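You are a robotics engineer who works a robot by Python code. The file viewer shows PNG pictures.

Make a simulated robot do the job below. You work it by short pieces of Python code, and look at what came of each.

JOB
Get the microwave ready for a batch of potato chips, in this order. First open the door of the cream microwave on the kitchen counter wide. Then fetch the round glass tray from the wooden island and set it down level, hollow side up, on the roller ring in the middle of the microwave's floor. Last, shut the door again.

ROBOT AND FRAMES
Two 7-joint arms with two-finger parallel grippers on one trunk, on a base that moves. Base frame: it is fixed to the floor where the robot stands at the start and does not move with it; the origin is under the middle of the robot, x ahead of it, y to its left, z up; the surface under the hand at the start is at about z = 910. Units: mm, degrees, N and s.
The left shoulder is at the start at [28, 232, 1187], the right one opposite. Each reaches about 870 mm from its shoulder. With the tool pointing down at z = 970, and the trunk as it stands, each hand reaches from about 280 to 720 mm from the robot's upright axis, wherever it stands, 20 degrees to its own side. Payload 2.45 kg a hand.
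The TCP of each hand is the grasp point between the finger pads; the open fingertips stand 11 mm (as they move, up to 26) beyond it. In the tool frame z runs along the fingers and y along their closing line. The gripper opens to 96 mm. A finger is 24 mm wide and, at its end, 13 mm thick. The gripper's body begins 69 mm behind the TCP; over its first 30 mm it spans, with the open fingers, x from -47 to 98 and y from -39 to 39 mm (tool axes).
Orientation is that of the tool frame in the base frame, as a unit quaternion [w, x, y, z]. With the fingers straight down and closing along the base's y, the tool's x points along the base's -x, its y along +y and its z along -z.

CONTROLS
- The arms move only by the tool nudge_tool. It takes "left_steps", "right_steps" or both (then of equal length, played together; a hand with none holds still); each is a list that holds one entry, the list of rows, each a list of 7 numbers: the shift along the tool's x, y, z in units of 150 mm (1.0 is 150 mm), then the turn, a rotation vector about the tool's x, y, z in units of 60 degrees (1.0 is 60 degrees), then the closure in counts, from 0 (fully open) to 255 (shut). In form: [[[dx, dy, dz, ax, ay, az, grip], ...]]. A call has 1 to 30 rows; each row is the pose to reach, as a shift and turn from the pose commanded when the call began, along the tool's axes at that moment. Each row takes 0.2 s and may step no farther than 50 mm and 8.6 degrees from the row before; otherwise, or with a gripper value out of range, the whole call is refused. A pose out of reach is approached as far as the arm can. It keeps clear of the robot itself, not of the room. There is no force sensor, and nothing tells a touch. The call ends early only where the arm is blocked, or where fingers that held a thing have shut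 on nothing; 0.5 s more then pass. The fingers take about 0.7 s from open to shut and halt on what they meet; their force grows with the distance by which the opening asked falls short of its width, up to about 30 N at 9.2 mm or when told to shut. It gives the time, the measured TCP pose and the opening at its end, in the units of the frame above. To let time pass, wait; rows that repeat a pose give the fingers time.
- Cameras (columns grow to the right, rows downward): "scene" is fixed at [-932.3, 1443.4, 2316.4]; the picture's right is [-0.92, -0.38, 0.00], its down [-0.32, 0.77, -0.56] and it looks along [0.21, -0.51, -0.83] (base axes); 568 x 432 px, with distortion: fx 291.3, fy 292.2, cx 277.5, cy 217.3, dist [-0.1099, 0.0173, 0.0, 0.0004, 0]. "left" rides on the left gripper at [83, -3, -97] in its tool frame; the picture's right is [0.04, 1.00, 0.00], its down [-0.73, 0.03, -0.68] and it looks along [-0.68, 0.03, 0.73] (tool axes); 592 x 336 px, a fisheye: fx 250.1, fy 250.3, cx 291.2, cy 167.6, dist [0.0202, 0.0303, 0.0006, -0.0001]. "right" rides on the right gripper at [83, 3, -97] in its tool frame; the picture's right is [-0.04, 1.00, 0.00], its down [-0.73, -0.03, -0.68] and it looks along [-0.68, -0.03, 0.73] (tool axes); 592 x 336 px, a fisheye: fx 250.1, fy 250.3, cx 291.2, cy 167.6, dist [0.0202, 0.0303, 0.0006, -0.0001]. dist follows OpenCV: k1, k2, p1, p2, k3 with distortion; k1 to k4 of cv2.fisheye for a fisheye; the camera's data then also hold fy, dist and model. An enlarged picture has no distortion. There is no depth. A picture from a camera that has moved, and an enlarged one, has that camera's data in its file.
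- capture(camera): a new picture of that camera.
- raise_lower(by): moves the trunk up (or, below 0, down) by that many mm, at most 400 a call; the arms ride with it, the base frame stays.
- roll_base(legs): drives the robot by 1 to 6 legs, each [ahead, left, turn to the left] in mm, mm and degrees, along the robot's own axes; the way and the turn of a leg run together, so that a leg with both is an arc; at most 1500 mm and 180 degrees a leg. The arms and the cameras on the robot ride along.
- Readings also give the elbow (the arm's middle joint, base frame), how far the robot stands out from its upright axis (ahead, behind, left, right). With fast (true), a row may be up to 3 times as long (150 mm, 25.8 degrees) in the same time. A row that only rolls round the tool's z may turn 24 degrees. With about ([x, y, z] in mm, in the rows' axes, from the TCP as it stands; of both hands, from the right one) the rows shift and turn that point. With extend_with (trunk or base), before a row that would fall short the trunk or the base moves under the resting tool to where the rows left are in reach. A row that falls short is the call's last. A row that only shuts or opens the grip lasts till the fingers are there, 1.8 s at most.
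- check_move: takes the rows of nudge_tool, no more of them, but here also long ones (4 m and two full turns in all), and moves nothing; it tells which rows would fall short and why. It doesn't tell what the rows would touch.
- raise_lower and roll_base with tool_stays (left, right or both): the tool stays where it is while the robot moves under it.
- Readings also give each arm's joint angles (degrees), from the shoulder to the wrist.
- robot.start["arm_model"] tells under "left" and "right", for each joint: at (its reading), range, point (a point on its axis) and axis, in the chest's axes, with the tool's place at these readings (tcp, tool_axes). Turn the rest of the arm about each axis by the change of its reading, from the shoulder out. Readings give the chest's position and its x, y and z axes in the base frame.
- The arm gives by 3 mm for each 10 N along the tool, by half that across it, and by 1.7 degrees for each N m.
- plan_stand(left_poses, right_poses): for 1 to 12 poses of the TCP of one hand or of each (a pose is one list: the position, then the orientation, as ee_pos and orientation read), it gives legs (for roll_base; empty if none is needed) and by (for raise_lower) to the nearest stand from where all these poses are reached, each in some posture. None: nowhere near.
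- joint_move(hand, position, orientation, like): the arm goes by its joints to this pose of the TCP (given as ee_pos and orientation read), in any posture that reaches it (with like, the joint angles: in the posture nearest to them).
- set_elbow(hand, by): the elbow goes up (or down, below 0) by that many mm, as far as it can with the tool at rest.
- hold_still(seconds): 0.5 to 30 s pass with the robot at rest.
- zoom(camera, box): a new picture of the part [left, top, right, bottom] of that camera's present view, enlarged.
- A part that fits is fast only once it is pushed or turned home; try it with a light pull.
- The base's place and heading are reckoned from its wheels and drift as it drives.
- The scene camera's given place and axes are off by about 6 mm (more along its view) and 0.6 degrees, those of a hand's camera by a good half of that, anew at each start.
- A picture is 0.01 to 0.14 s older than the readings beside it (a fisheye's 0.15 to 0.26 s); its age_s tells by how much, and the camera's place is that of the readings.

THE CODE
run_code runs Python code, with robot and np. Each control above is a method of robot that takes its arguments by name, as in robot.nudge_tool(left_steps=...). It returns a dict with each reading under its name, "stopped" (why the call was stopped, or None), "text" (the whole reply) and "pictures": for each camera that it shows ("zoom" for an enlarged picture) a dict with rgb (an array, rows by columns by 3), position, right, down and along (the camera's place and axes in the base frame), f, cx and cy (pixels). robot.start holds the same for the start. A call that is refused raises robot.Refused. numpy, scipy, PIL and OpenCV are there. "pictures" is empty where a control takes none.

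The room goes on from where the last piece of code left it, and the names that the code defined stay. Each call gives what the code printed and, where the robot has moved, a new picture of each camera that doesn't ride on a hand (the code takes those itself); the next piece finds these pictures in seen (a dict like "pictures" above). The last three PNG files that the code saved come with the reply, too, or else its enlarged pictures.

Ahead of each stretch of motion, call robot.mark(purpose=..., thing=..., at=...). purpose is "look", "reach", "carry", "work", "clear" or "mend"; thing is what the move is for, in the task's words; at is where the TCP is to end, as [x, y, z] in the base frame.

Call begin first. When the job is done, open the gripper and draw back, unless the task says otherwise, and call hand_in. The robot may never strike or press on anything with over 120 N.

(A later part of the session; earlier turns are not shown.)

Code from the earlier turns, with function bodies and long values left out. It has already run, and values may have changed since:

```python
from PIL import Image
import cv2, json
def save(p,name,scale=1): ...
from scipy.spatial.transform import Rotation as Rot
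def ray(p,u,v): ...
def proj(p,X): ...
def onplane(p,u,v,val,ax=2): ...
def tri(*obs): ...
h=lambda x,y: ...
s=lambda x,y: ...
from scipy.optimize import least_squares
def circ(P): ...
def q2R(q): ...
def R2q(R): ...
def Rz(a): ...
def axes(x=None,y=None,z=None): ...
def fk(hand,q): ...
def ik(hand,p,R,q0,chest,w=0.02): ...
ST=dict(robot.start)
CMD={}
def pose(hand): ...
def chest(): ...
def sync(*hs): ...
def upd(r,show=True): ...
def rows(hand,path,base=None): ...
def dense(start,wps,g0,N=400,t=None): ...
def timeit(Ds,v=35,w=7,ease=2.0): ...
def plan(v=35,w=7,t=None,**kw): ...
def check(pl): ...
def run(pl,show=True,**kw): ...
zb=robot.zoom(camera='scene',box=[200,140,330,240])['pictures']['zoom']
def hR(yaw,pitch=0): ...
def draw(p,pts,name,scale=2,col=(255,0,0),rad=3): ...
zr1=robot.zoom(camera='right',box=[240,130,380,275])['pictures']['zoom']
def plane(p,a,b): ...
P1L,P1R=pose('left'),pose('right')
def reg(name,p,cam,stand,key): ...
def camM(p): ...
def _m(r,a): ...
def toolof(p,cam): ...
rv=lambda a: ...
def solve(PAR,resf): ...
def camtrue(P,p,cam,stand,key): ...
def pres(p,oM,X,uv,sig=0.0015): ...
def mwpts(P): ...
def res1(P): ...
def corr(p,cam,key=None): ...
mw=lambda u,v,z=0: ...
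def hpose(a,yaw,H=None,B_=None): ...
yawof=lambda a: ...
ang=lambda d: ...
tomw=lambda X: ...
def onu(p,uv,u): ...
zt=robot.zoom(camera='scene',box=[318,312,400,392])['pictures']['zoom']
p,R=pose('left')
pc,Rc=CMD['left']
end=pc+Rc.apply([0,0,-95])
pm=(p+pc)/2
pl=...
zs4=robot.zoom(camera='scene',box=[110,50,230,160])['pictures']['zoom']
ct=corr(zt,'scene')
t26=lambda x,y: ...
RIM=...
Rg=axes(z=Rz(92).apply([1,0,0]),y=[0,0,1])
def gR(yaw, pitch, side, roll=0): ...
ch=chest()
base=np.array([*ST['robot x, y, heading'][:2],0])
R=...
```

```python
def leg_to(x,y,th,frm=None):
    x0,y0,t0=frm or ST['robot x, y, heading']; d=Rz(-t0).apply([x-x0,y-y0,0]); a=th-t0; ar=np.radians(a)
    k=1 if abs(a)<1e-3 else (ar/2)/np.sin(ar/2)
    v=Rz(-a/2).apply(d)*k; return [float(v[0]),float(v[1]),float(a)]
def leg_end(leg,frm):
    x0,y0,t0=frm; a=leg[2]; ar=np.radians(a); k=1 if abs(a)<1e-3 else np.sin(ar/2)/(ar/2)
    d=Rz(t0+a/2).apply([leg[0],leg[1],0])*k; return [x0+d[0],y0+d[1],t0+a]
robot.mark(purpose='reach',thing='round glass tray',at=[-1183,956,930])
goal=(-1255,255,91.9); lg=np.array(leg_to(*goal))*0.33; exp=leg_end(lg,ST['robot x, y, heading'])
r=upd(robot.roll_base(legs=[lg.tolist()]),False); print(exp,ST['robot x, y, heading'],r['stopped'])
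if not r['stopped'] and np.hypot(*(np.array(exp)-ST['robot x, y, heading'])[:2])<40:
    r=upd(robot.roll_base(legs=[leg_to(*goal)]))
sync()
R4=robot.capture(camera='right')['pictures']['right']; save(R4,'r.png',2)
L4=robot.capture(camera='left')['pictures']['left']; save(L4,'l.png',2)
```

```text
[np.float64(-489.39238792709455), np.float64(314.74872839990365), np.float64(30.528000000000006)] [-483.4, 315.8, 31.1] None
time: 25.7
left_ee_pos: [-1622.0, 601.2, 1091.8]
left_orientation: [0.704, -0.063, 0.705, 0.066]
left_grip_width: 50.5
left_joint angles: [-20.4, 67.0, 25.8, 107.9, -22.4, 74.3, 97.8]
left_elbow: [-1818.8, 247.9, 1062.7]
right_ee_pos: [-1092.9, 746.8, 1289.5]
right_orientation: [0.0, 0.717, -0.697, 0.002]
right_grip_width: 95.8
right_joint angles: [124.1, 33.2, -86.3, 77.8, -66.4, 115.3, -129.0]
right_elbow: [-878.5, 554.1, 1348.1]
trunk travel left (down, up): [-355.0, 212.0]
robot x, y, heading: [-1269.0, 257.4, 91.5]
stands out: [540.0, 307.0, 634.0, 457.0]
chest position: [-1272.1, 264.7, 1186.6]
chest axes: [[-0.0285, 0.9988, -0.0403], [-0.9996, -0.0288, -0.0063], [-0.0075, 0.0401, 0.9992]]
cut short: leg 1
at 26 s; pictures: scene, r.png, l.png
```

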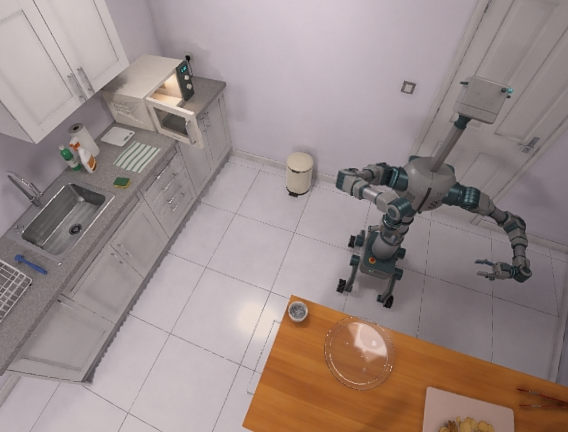

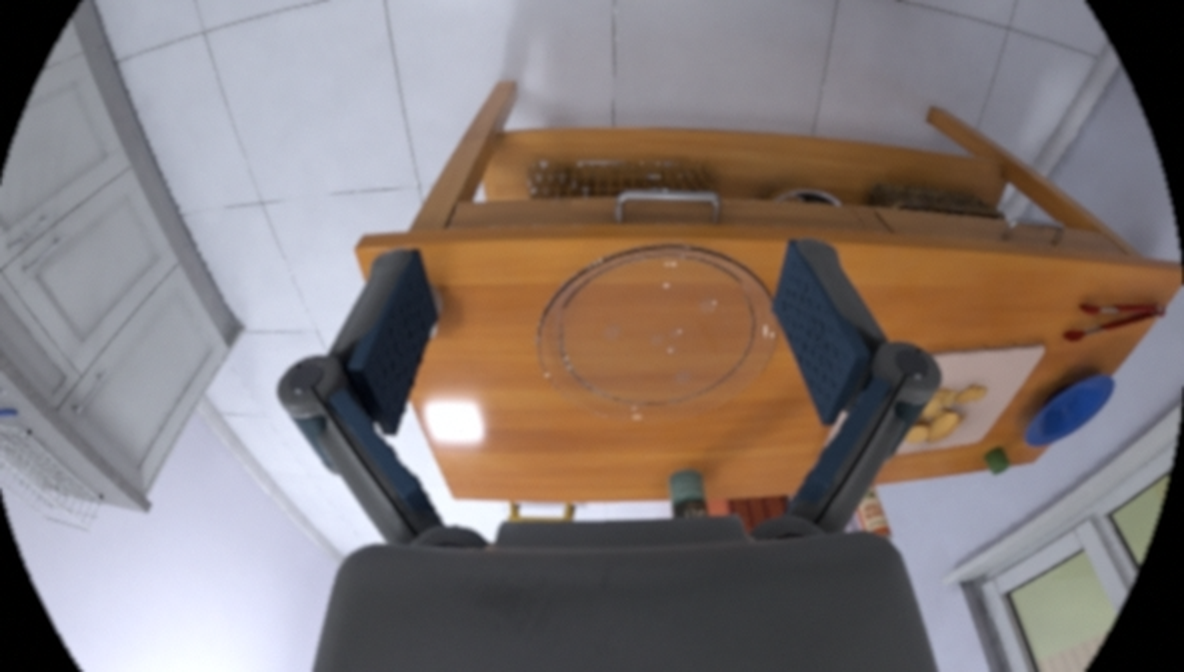

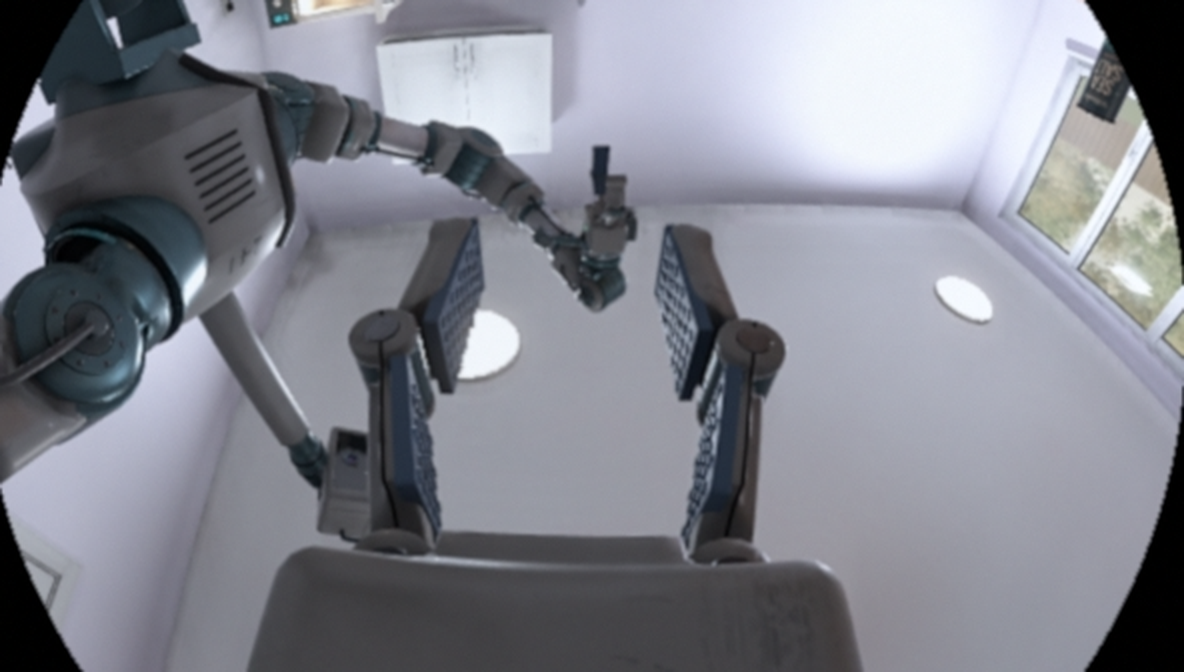

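```python
print(r['stopped'],r.get('cut short'))
zb2=robot.zoom(camera='scene',box=[200,140,330,240])['pictures']['zoom']
zs5=robot.zoom(camera='scene',box=[110,50,230,160])['pictures']['zoom']
Image.fromarray(np.vstack([np.hstack([zb['rgb'],zb2['rgb']]),np.hstack([zs4['rgb'],zs5['rgb']])]).astype(np.uint8)).save('cmp.png')
zr4=robot.zoom(camera='right',box=[260,90,400,220])['pictures']['zoom']; save(zr4,'zr.png',2)
zl4=robot.zoom(camera='left',box=[440,30,592,200])['pictures']['zoom']; save(zl4,'zl.png',2)
print({k:v for k,v in zl4.items() if k!='rgb'})
```

```text
None leg 1
{'position': array([-1715.6,   582.3,  1009.2]), 'right': array([-0.183,  0.982, -0.038]), 'down': array([-0.672, -0.097,  0.734]), 'along': array([0.717, 0.16 , 0.678]), 'f': 138.0, 'cx': 295.8, 'cy': 295.8, 'age_s': 0.197}
at 26 s; pictures: cmp.png, zr.png, zl.png
```

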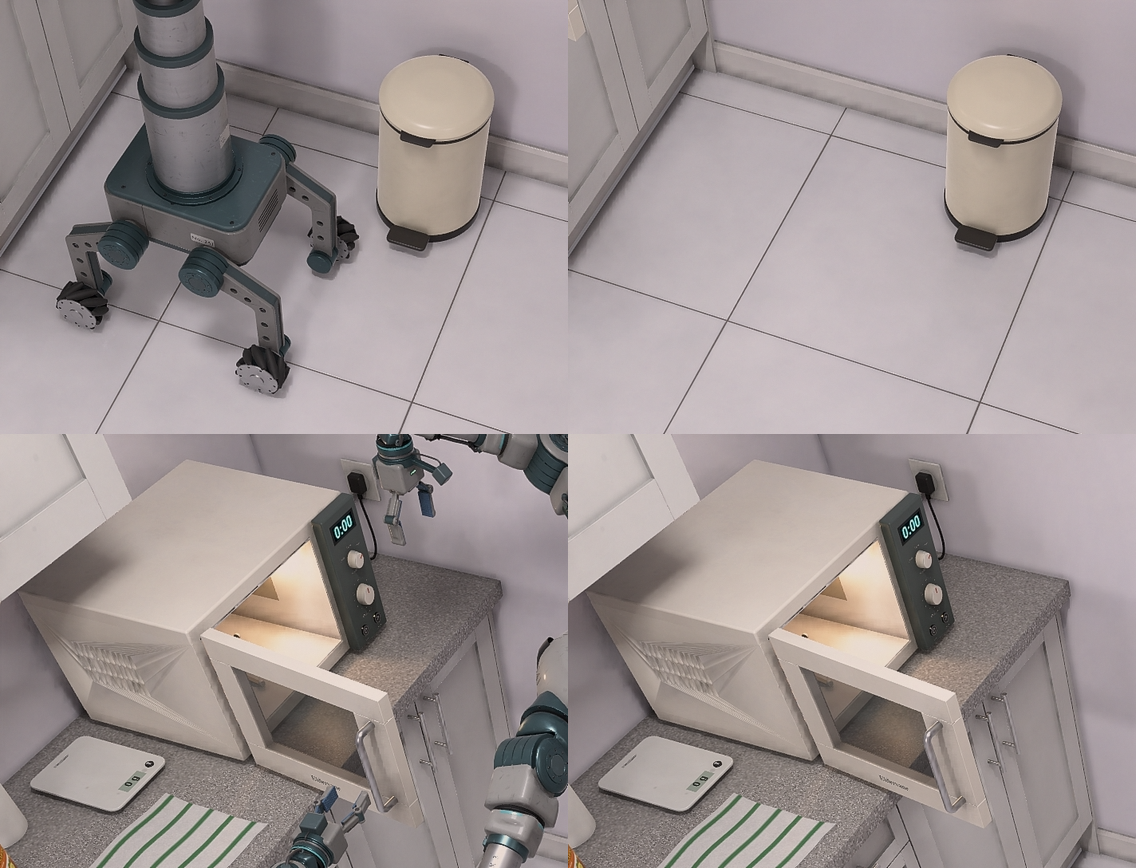

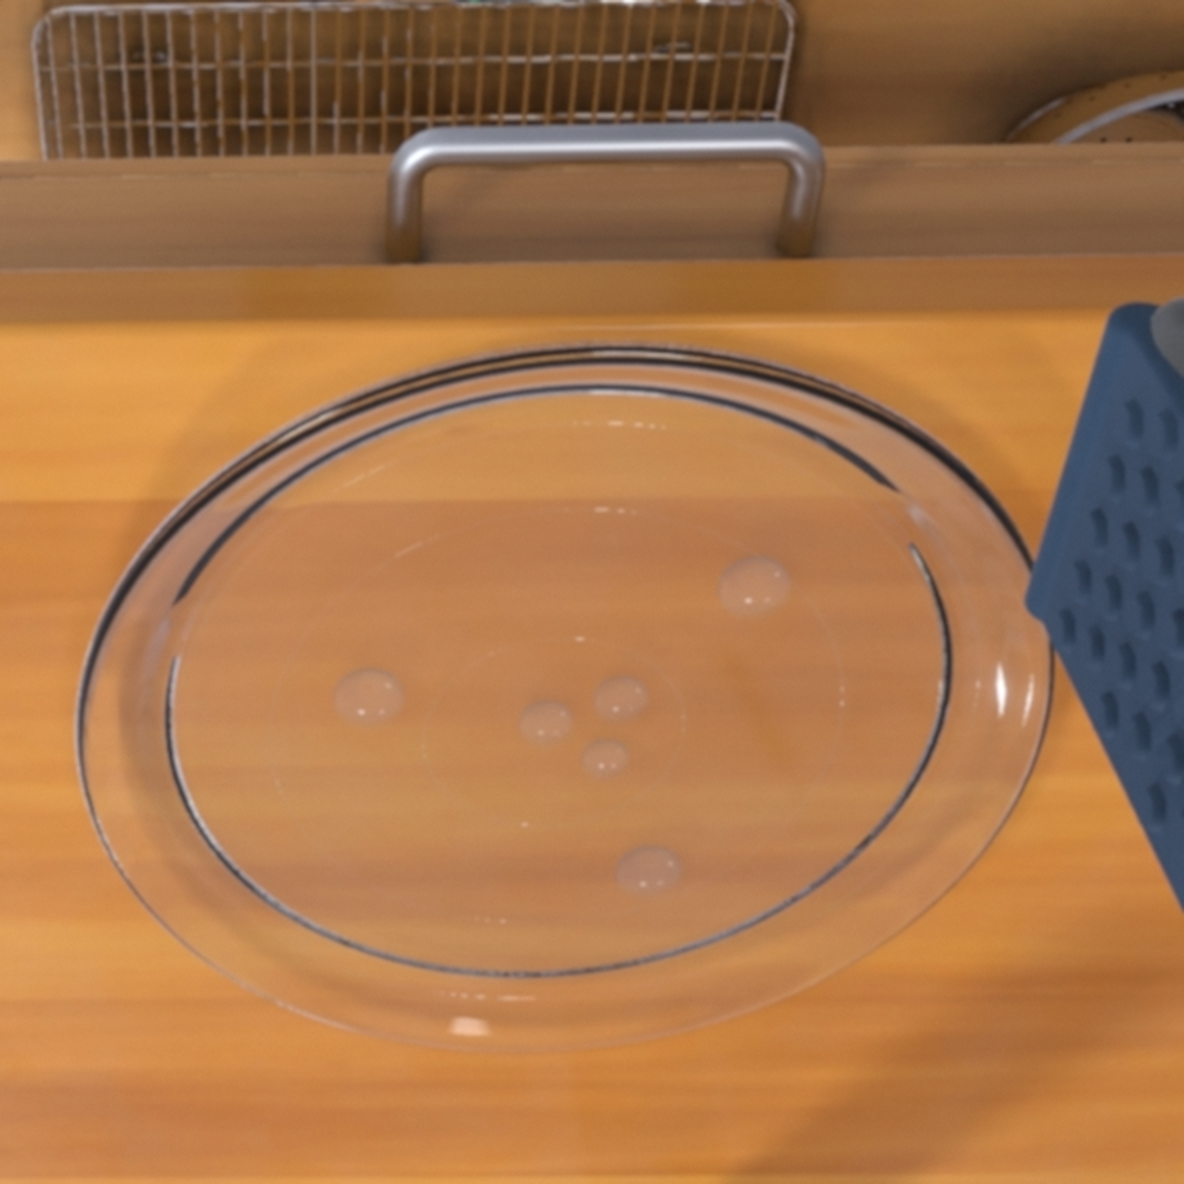

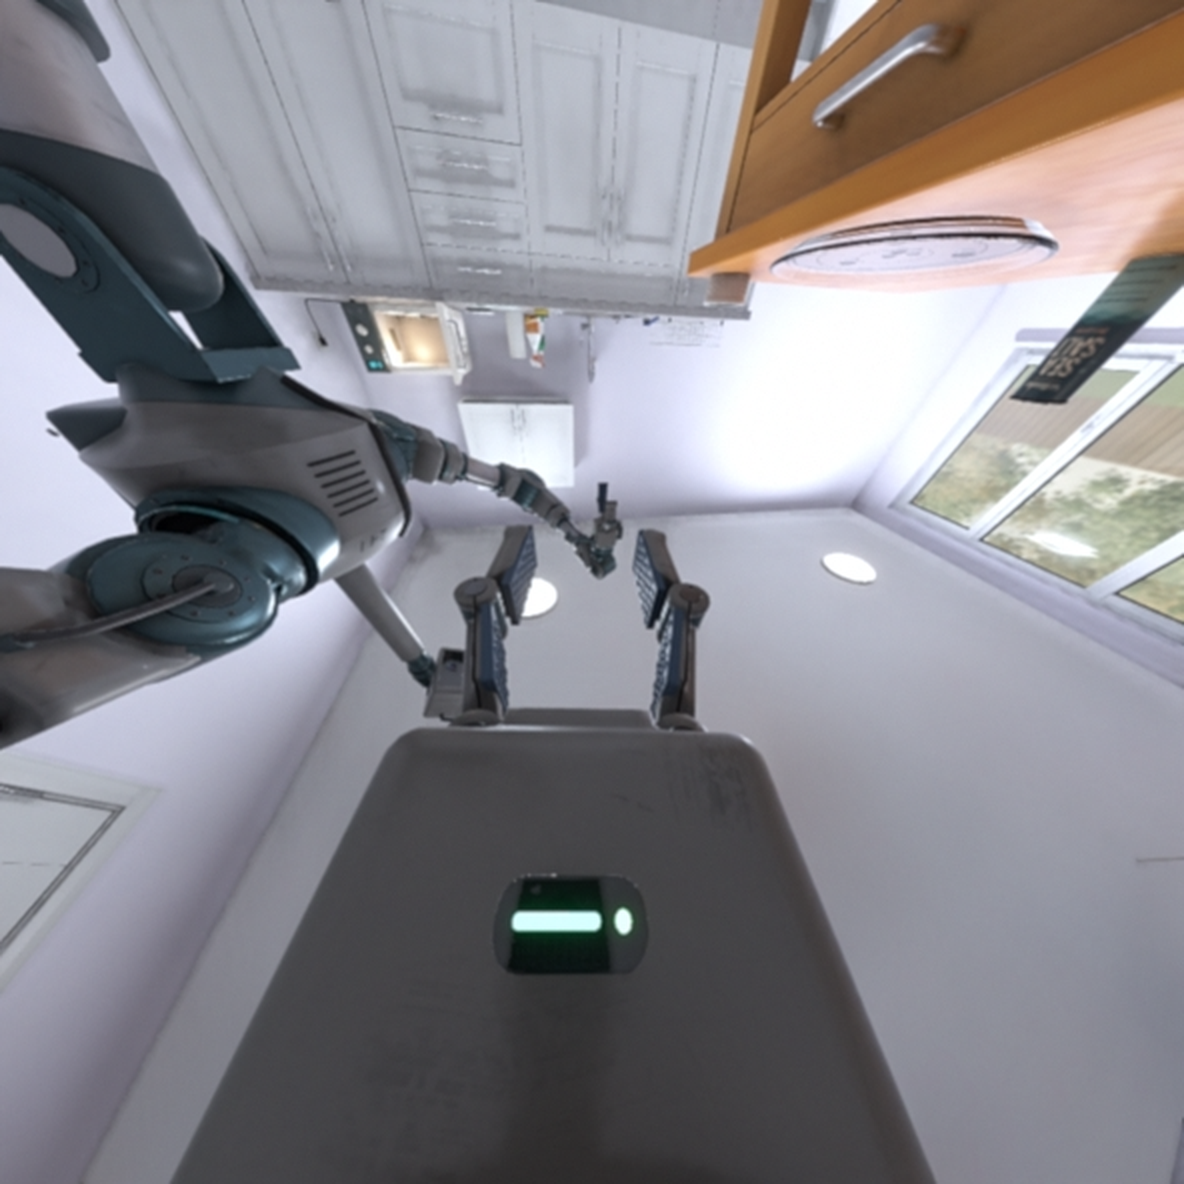

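```python
def crop(p,box,name,scale):
    im=Image.fromarray(np.asarray(p['rgb']).astype(np.uint8)).crop(box); im.resize((int(im.width*scale),int(im.height*scale)),Image.LANCZOS).save(name)
crop(zl4,(335,60,592,160),'c.png',6)
a=corr(zr4,'right'); b=corr(zl4,'left')
RIMr=[(620,343),(400,378),(250,452),(130,570),(76,740),(115,865),(290,1010),(530,1052),(860,965),(1010,820),(1055,660),(1000,515),(850,398)]
for zz in (900,920,940): print(zz,circ([onplane(a,*h(*p),zz) for p in RIMr]))
n1,c1=plane(a,h(0,326),h(1100,314)); n2,c2=plane(b,h(688,277),h(1184,90))
for xx in (-1000,-1190,-1400): print('edge',np.linalg.solve([n1,n2,[1,0,0]],[c1,c2,xx]))
print('corner',tri((b,*h(688,277)),(corr(R4,'right'),*h(356,249))))
zl4b=robot.zoom(camera='left',box=[480,0,560,40])['pictures']['zoom']; save(zl4b,'zl.png',2); print(zl4b['f'],zl4b['cx'],zl4b['cy'])
zr4b=robot.zoom(camera='right',box=[262,115,332,185])['pictures']['zoom']; save(zr4b,'zr.png',2)
```

```text
900 (array([-1185.105,  1142.095,   166.514]), np.float64(2.0483194150519353))
920 (array([-1181.118,  1122.587,   159.663]), np.float64(1.9640500893850685))
940 (array([-1177.131,  1103.08 ,   152.813]), np.float64(1.8797807657265935))
edge [-1000.      967.139   901.628]
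edge [-1190.      966.589   899.819]
edge [-1400.     965.98   897.82]
corner (array([-803.7,  975.3,  899.3]), [2.9, 2.9])
403.8 -274.1 865.8
at 26 s; pictures: c.png, zl.png, zr.png
```

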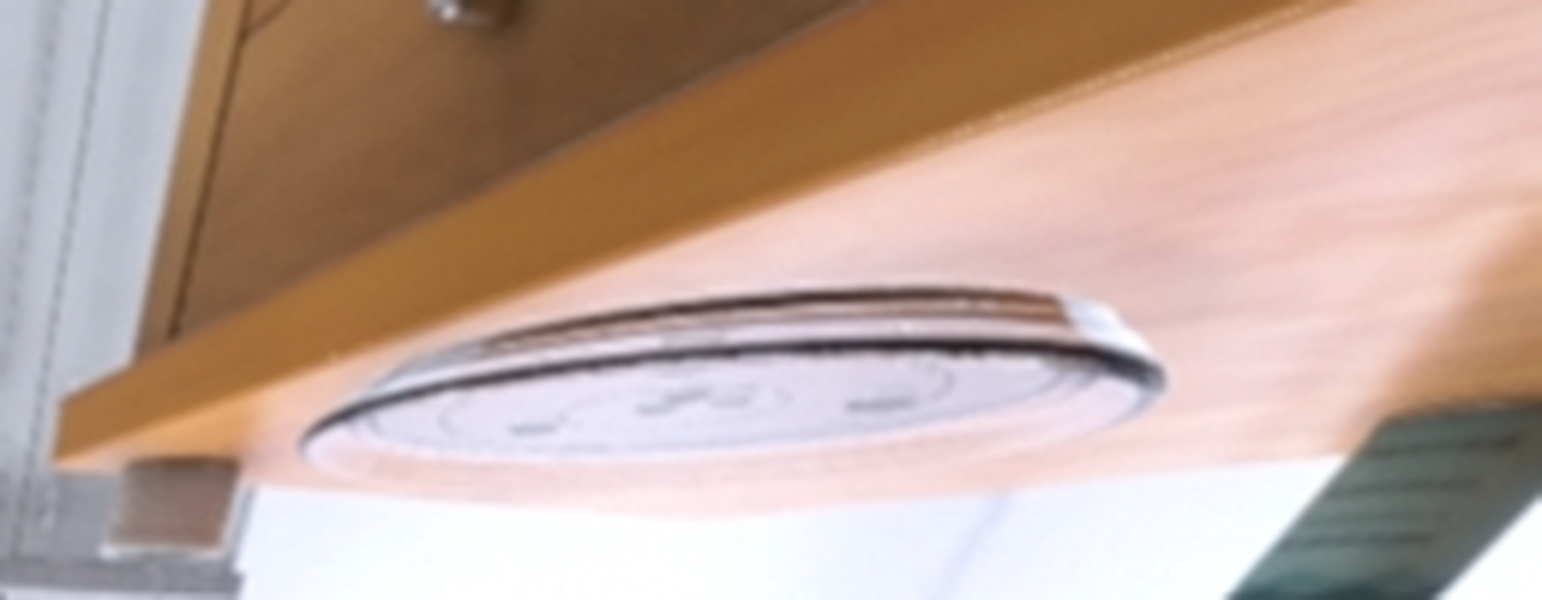

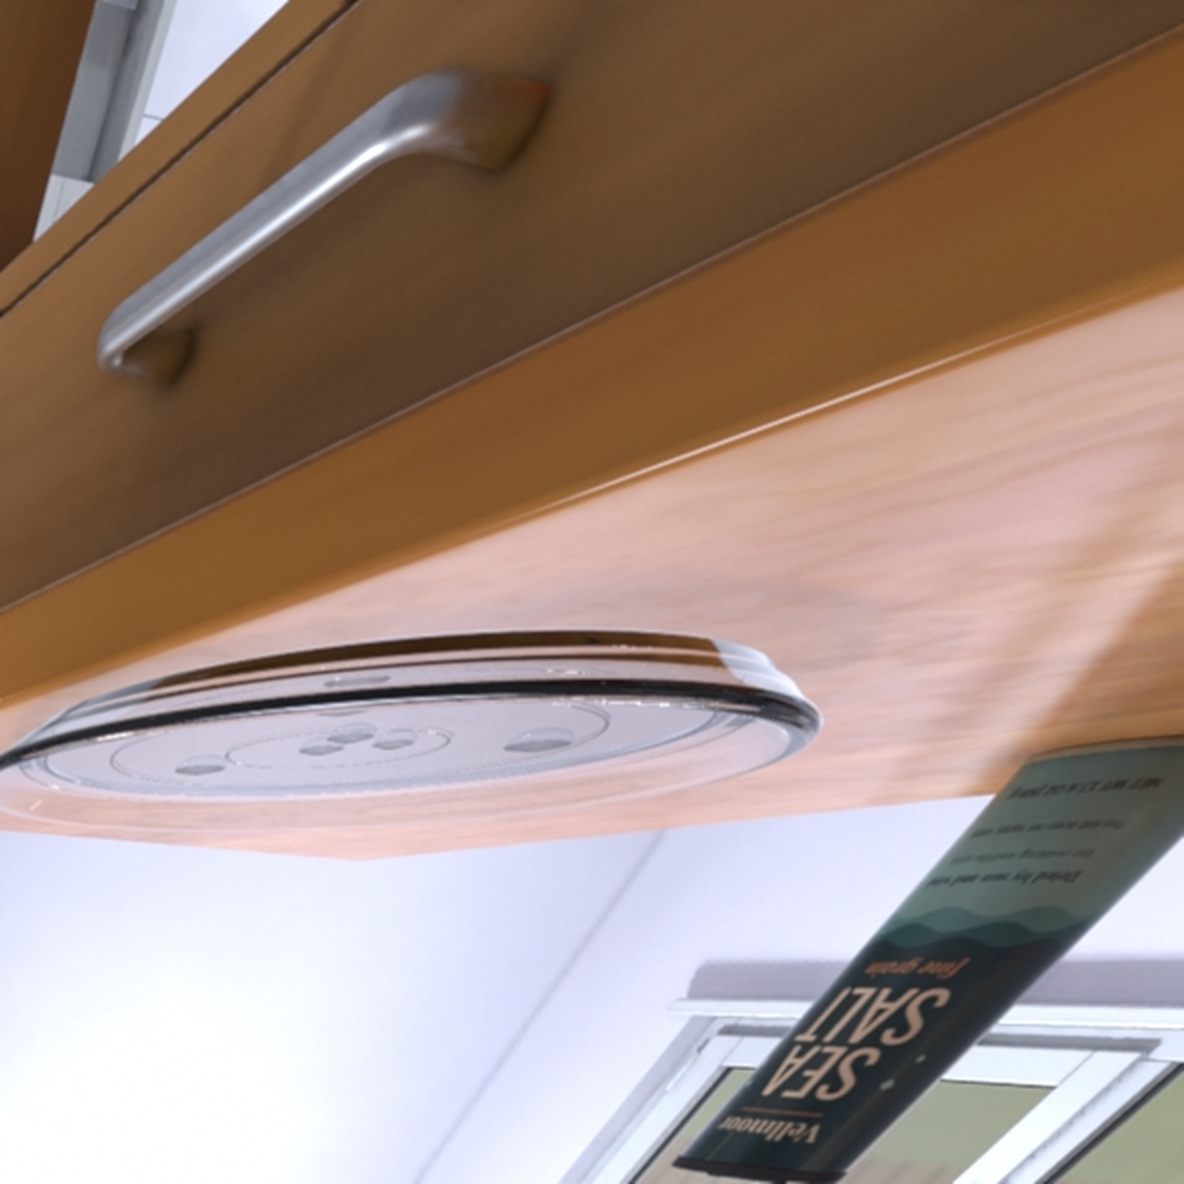

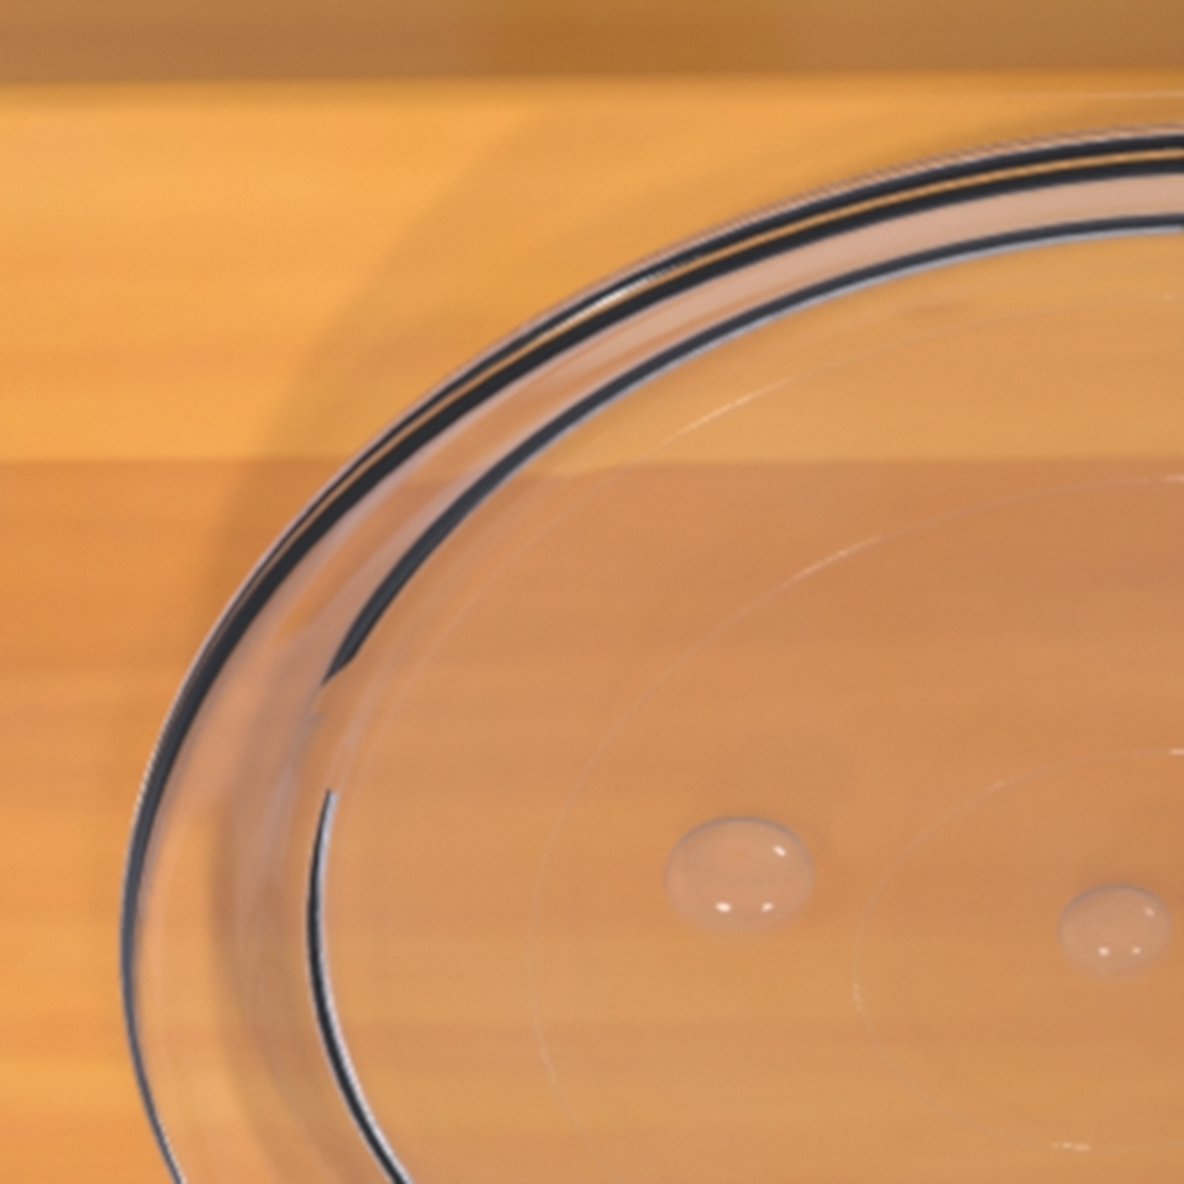

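```python
b=corr(zl4b,'left'); a=corr(zr4,'right')
print('bumps',tri((a,*h(368,695)),(b,*h(201,765))),tri((a,*h(649,868)),(b,*h(540,740))),tri((a,*h(604,758)),(b,*h(396,740))),tri((a,*h(546,720)),(b,*h(320,747))))
# rim bead fit: left view points on bead centre line, right view outline
RIMl=[(0,766),(60,742),(150,719),(300,698),(450,688),(600,686),(700,690),(780,700),(812,722),(740,765),(600,800),(400,825),(200,829)]
def f(x):
    out=[]
    for p,pts,dr in ((a,RIMr,2.3),(b,RIMl,0)):
        t=np.linspace(0,2*np.pi,3000); C=np.stack([x[0]+(x[3]+dr)*np.cos(t),x[1]+(x[3]+dr)*np.sin(t),0*t+x[2]],1)
        for uv in pts:
            o,d=ray(p,*h(*uv)); D=np.linalg.norm(np.cross(C-o,d),axis=1); X=o+d*(x[2]-o[2])/d[2]
            out.append(D.min()*np.sign(np.hypot(*(X[:2]-x[:2]))-x[3]-dr))
    return out
rr=least_squares(f,[-1181,1122,920,157],diff_step=3e-4); print(rr.x,np.round(rr.fun,1)); TC=rr.x[:2]
uv=proj(corr(L4,'left'),[onplane(b,*h(780,690),912)])[0]; print(uv)
try:
    zl4c=robot.zoom(camera='left',box=[int(uv[0])-25,0,int(uv[0])+25,8])['pictures']['zoom']; save(zl4c,'zl.png',2); print(zl4c['f'])
except Exception as e: print(e)
def section(p,C,name,sgn,r0=110,r1=170,z0=890,z1=935,sc=20):
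    d=np.r_[C-p['position'][:2],0]; D=np.linalg.norm(d); d/=D; n=np.array([-d[1],d[0],0])*sgn
    al=np.arcsin(150/D); e=n*np.cos(al)-d*np.sin(al)
    rs=np.arange(r0,r1,1/sc); zs_=np.arange(z1,z0,-1/sc); Rr,Zz=np.meshgrid(rs,zs_)
    X=np.r_[C,0]+Rr.reshape(-1,1)*e+Zz.reshape(-1,1)*[0,0,1]; U=proj(p,X).reshape(*Rr.shape,2).astype(np.float32)
    im=cv2.remap(np.asarray(p['rgb']).astype(np.uint8),U[...,0],U[...,1],cv2.INTER_CUBIC)
    for r_ in range(r0,r1,5):
        for z_ in range(z0,z1+1,5): cv2.circle(im,(int((r_-r0)*sc),int((z1-z_)*sc)),3 if r_%10==0 and z_%10==0 else 1,(0,0,255),-1)
    for r_ in range(r0,r1,10): cv2.putText(im,str(r_),(int((r_-r0)*sc),20),0,.6,(0,0,255))
    for z_ in range(z0,z1,10): cv2.putText(im,str(z_),(0,int((z1-z_)*sc)),0,.6,(0,0,255))
    Image.fromarray(im).save(name)
section(b,TC,'sec.png',1)
```

```text
bumps (array([-1119. ,  1107.4,   906.8]), [1.4, 1.4]) (array([-1223.2,  1192.2,   906.7]), [1.3, 1.3]) (array([-1200.7,  1136.5,   907.2]), [1.5, 1.5]) (array([-1179. ,  1117.8,   907.8]), [1.3, 1.3])
[-1181.523  1124.999   917.735   158.183] [ 1.1  0.9  0.5  0.1 -0.  -0.9 -0.3 -0.7  1.2  0.4 -0.3 -1.4 -1.1 -1.4
 -0.2  0.9  0.9  0.6  0.4  0.6  1.1  0.1 -1.3  1.   2.4  1.5]
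[529.014 -19.207]
497.8
at 26 s; pictures: zl.png, sec.png
```

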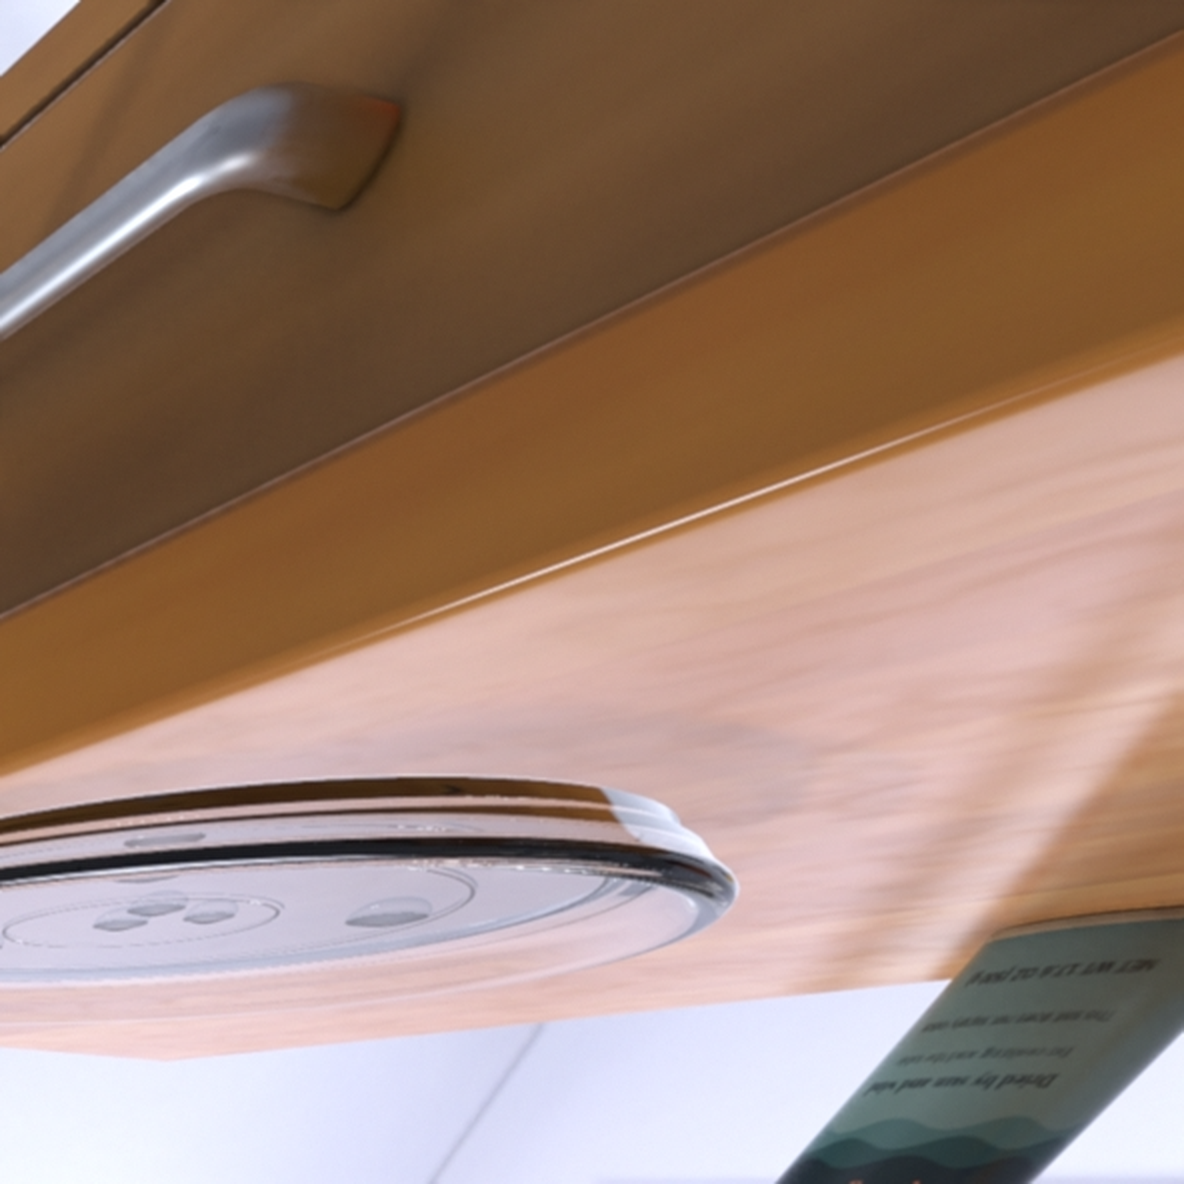

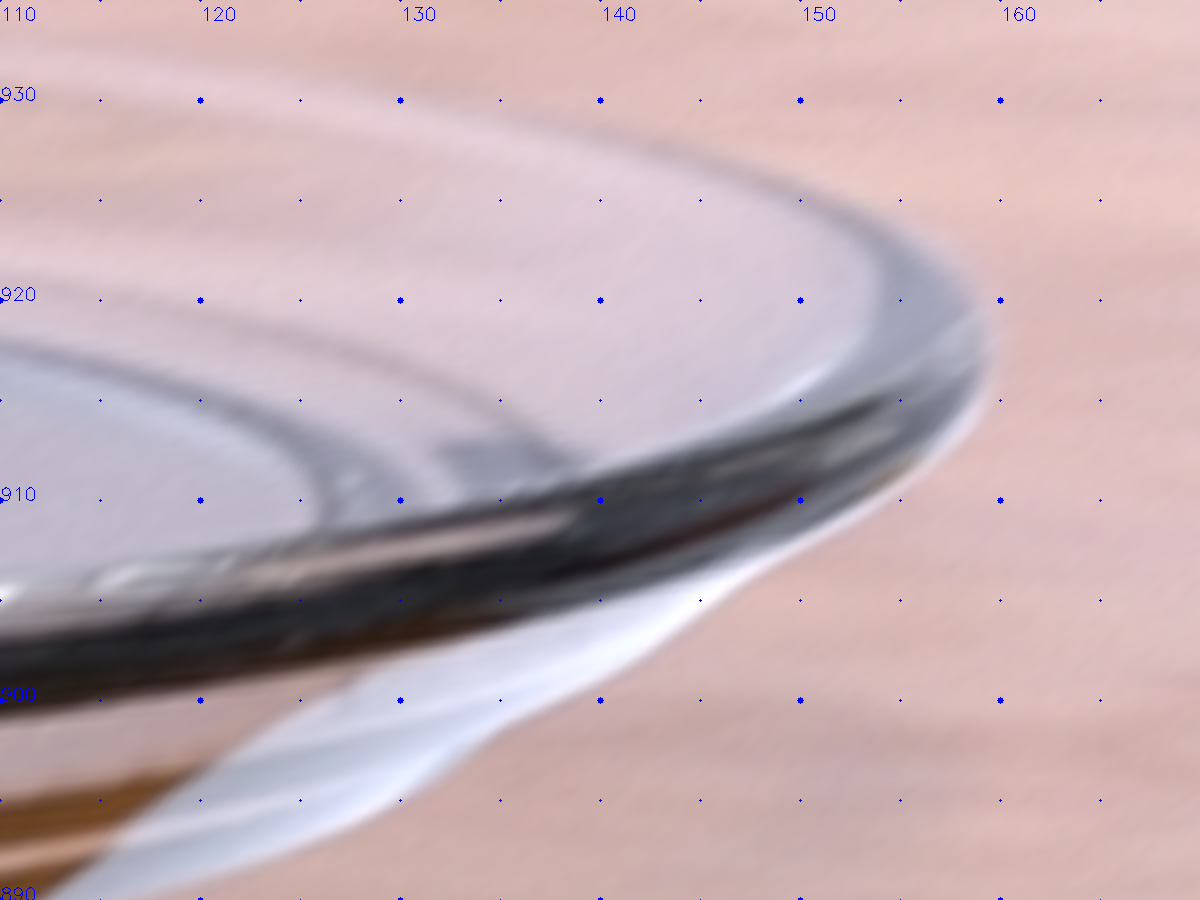

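```python
b=corr(zl4b,'left'); a=corr(zr4,'right')
print('drawer handle',tri((a,*h(415,150)),(b,*h(112,345))),tri((a,*h(798,148)),(b,*h(420,112))))
n1,c1=plane(a,h(0,323),h(1100,311)); n2,c2=plane(b,h(0,700),h(1184,268))
for xx in (-1100,-1190,-1300): print('edge',np.linalg.solve([n1,n2,[1,0,0]],[c1,c2,xx]))
print(onplane(a,*h(0,323),899),onplane(a,*h(1100,311),899))
c=corr(zr1,'right','R1'); tp,tR=P1L
for n_,uv,dz in (('pad tip',(724,258),11.5),('pad base',(838,108),11.5),('knuckle c',(903,108),14),('knuckle out',(940,100),11),('knuckle in',(862,100),13),('tip end',(755,269),9),('tip back',(786,258),9),('back',(797,235),9)):
    print(n_,tR.inv().apply(onplane(c,*h(*uv),tp[2]+dz)-tp))
ZT=899.5; TC=np.array([-1181.5,1125.0])
def ztip(g): return 26-(47-np.sqrt(47**2-(g/2-13)**2))
cnt=lambda g:float(np.clip(round((96-g)/0.376),0,255))
def rimpose(hand,C,zb,yaw,r,z,pitch,g,upper):
    side=1 if hand=='right' else -1; R=gR(yaw,pitch,side)
    tip=np.r_[C[:2],zb+z]-Rz(yaw).apply([r,0,0])
    return tip-R.apply([0,side*(1 if upper else -1)*g/2,ztip(g)]),R
YR=115
ph=rimpose('right',TC,ZT,YR,140,42,40,95.8,True); print(ph[0])
pl=plan(right=[(ph[0]-Rz(YR).apply([45,0,0])+[0,0,70],gR(YR-3,44,1,-12)if False else gR(YR,44,1),0),(*ph,0)])
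print(len(pl['right'])); check(pl)
q=np.array(ST['right_joint angles'])
for p,R,g in pl['right']:
    q,e,J=ik('right',p,R,q,chest()); print(p.round(),q.round(),round(e,1),J[3].round(),J[5].round())
```

```text
drawer handle (array([-1133.4,   965. ,   803.7]), [2.1, 2.1]) (array([-1256.4,   964.8,   802.5]), [1.5, 1.5])
edge [-1100.      968.424   896.499]
edge [-1190.      967.372   896.933]
edge [-1300.      966.087   897.463]
[-1008.446   967.688   899.   ] [-1322.71    964.945   899.   ]
pad tip [-11.544  30.727  21.097]
pad base [-11.344  32.066 -20.339]
knuckle c [-13.797  41.831 -26.557]
knuckle out [-10.771  48.908 -29.136]
knuckle in [-12.82   34.389 -24.576]
tip end [-9.037 39.335 23.099]
tip back [-9.005 43.627 18.007]
back [-8.977 42.523 11.773]
[-1105.928   962.936   911.543]
18
every row is in reach
[-1093.   750.  1285.] [ 123.   33.  -87.   77.  -67.  114. -128.] 0.0 [-885.  549. 1348.] [-1089.   747.  1491.]
[-1092.   756.  1273.] [ 122.   35.  -87.   80.  -68.  110. -123.] 0.0 [-874.  547. 1340.] [-1079.   747.  1479.]
[-1091.   764.  1259.] [ 121.   38.  -87.   82.  -68.  105. -117.] 0.0 [-862.  544. 1331.] [-1069.   747.  1464.]
[-1090.   772.  1245.] [ 120.   40.  -87.   85.  -70.  100. -111.] 0.0 [-851.  541. 1322.] [-1060.   745.  1447.]
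[-1090.   781.  1229.] [ 118.   42.  -87.   88.  -72.   95. -106.] 0.0 [-840.  538. 1311.] [-1052.   744.  1429.]
[-1089.   790.  1212.] [ 116.   44.  -88.   91.  -74.   90. -100.] 0.0 [-830.  535. 1300.] [-1045.   743.  1409.]
[-1089.   800.  1194.] [114.  46. -88.  94. -77.  85. -94.] 0.0 [-820.  532. 1289.] [-1039.   742.  1386.]
[-1088.   812.  1173.] [112.  48. -89.  96. -81.  79. -88.] 0.0 [-812.  529. 1277.] [-1034.   742.  1360.]
[-1088.   826.  1149.] [110.  50. -90.  98. -85.  73. -82.] 0.0 [-806.  527. 1264.] [-1031.   743.  1330.]
[-1087.   842.  1121.] [106.  51. -92. 100. -91.  66. -75.] 0.0 [-802.  528. 1249.] [-1028.   746.  1295.]
[-1087.   858.  1092.] [103.  51. -93. 100. -97.  60. -69.] 0.0 [-801.  530. 1233.] [-1027.   751.  1259.]
[-1087.   875.  1063.] [  99.   50.  -94.   99. -103.   55.  -64.] 0.0 [-802.  533. 1218.] [-1027.   759.  1223.]
[-1087.   892.  1034.] [  95.   50.  -95.   97. -108.   49.  -60.] 0.0 [-806.  538. 1202.] [-1026.   768.  1188.]
[-1087.   909.  1005.] [  92.   48.  -95.   94. -113.   44.  -57.] 0.0 [-812.  544. 1185.] [-1025.   778.  1153.]
[-1087.   925.   976.] [  88.   46.  -96.   90. -117.   39.  -56.] 0.0 [-820.  551. 1169.] [-1024.   790.  1119.]
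[-1094.   942.   948.] [  85.   43.  -96.   85. -120.   35.  -55.] 0.0 [-834.  560. 1152.] [-1029.   803.  1086.]
[-1102.   956.   923.] [  82.   40.  -96.   80. -123.   31.  -55.] 0.0 [-850.  568. 1136.] [-1036.   814.  1057.]
[-1106.   963.   912.] [  80.   39.  -96.   78. -123.   29.  -55.] 0.0 [-858.  572. 1129.] [-1039.   820.  1044.]
at 26 s; pictures: scene
```

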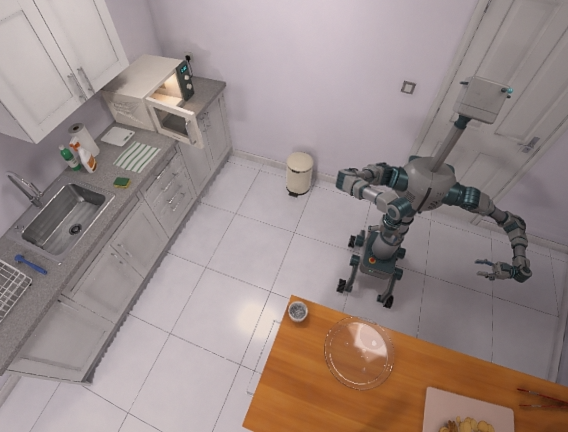

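```python
ph=rimpose('right',TC,ZT,YR,150,50,40,95.8,True)
robot.mark(purpose='reach',thing='round glass tray',at=rimpose('right',TC,ZT,YR,135,14,40,95.8,True)[0].tolist())
pl=plan(right=[(ph[0]-Rz(YR).apply([40,0,0])+[0,0,80],gR(YR,44,1),0),(*ph,0)])
r=run(pl)
R5=robot.capture(camera='right')['pictures']['right']; save(R5,'r.png',2)
zl5=robot.zoom(camera='left',box=[420,0,520,40])['pictures']['zoom']; save(zl5,'zl.png',2)
zs6=robot.zoom(camera='scene',box=[290,250,420,400])['pictures']['zoom']; save(zs6,'zs.png',2)
```

```text
time: 30.4
left_ee_pos: [-1618.8, 603.9, 1091.6]
left_orientation: [0.703, -0.063, 0.705, 0.064]
left_grip_width: 50.5
left_joint angles: [-20.5, 66.8, 26.1, 107.2, -22.2, 75.1, 97.6]
left_elbow: [-1815.2, 246.8, 1067.6]
right_ee_pos: [-1100.9, 952.2, 920.5]
right_orientation: [-0.091, -0.196, 0.884, 0.414]
right_grip_width: 95.8
right_joint angles: [83.0, 41.3, -98.1, 83.9, -127.6, 30.8, -48.4]
right_elbow: [-838.1, 567.5, 1136.8]
right joints allow a turn about the tool's z of: [290.0, -190.0]
trunk travel left (down, up): [-355.0, 212.0]
robot x, y, heading: [-1268.6, 257.8, 91.5]
stands out: [740.0, 308.0, 630.0, 508.0]
chest position: [-1264.9, 267.1, 1187.1]
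chest axes: [[-0.0281, 0.9987, -0.0417], [-0.9996, -0.0282, -0.0014], [-0.0025, 0.0416, 0.9991]]
right dev [ 0.8 -1.7  1. ] [ 0.19 -0.   -0.03]
at 30 s; pictures: scene, r.png, zl.png, zs.png
```

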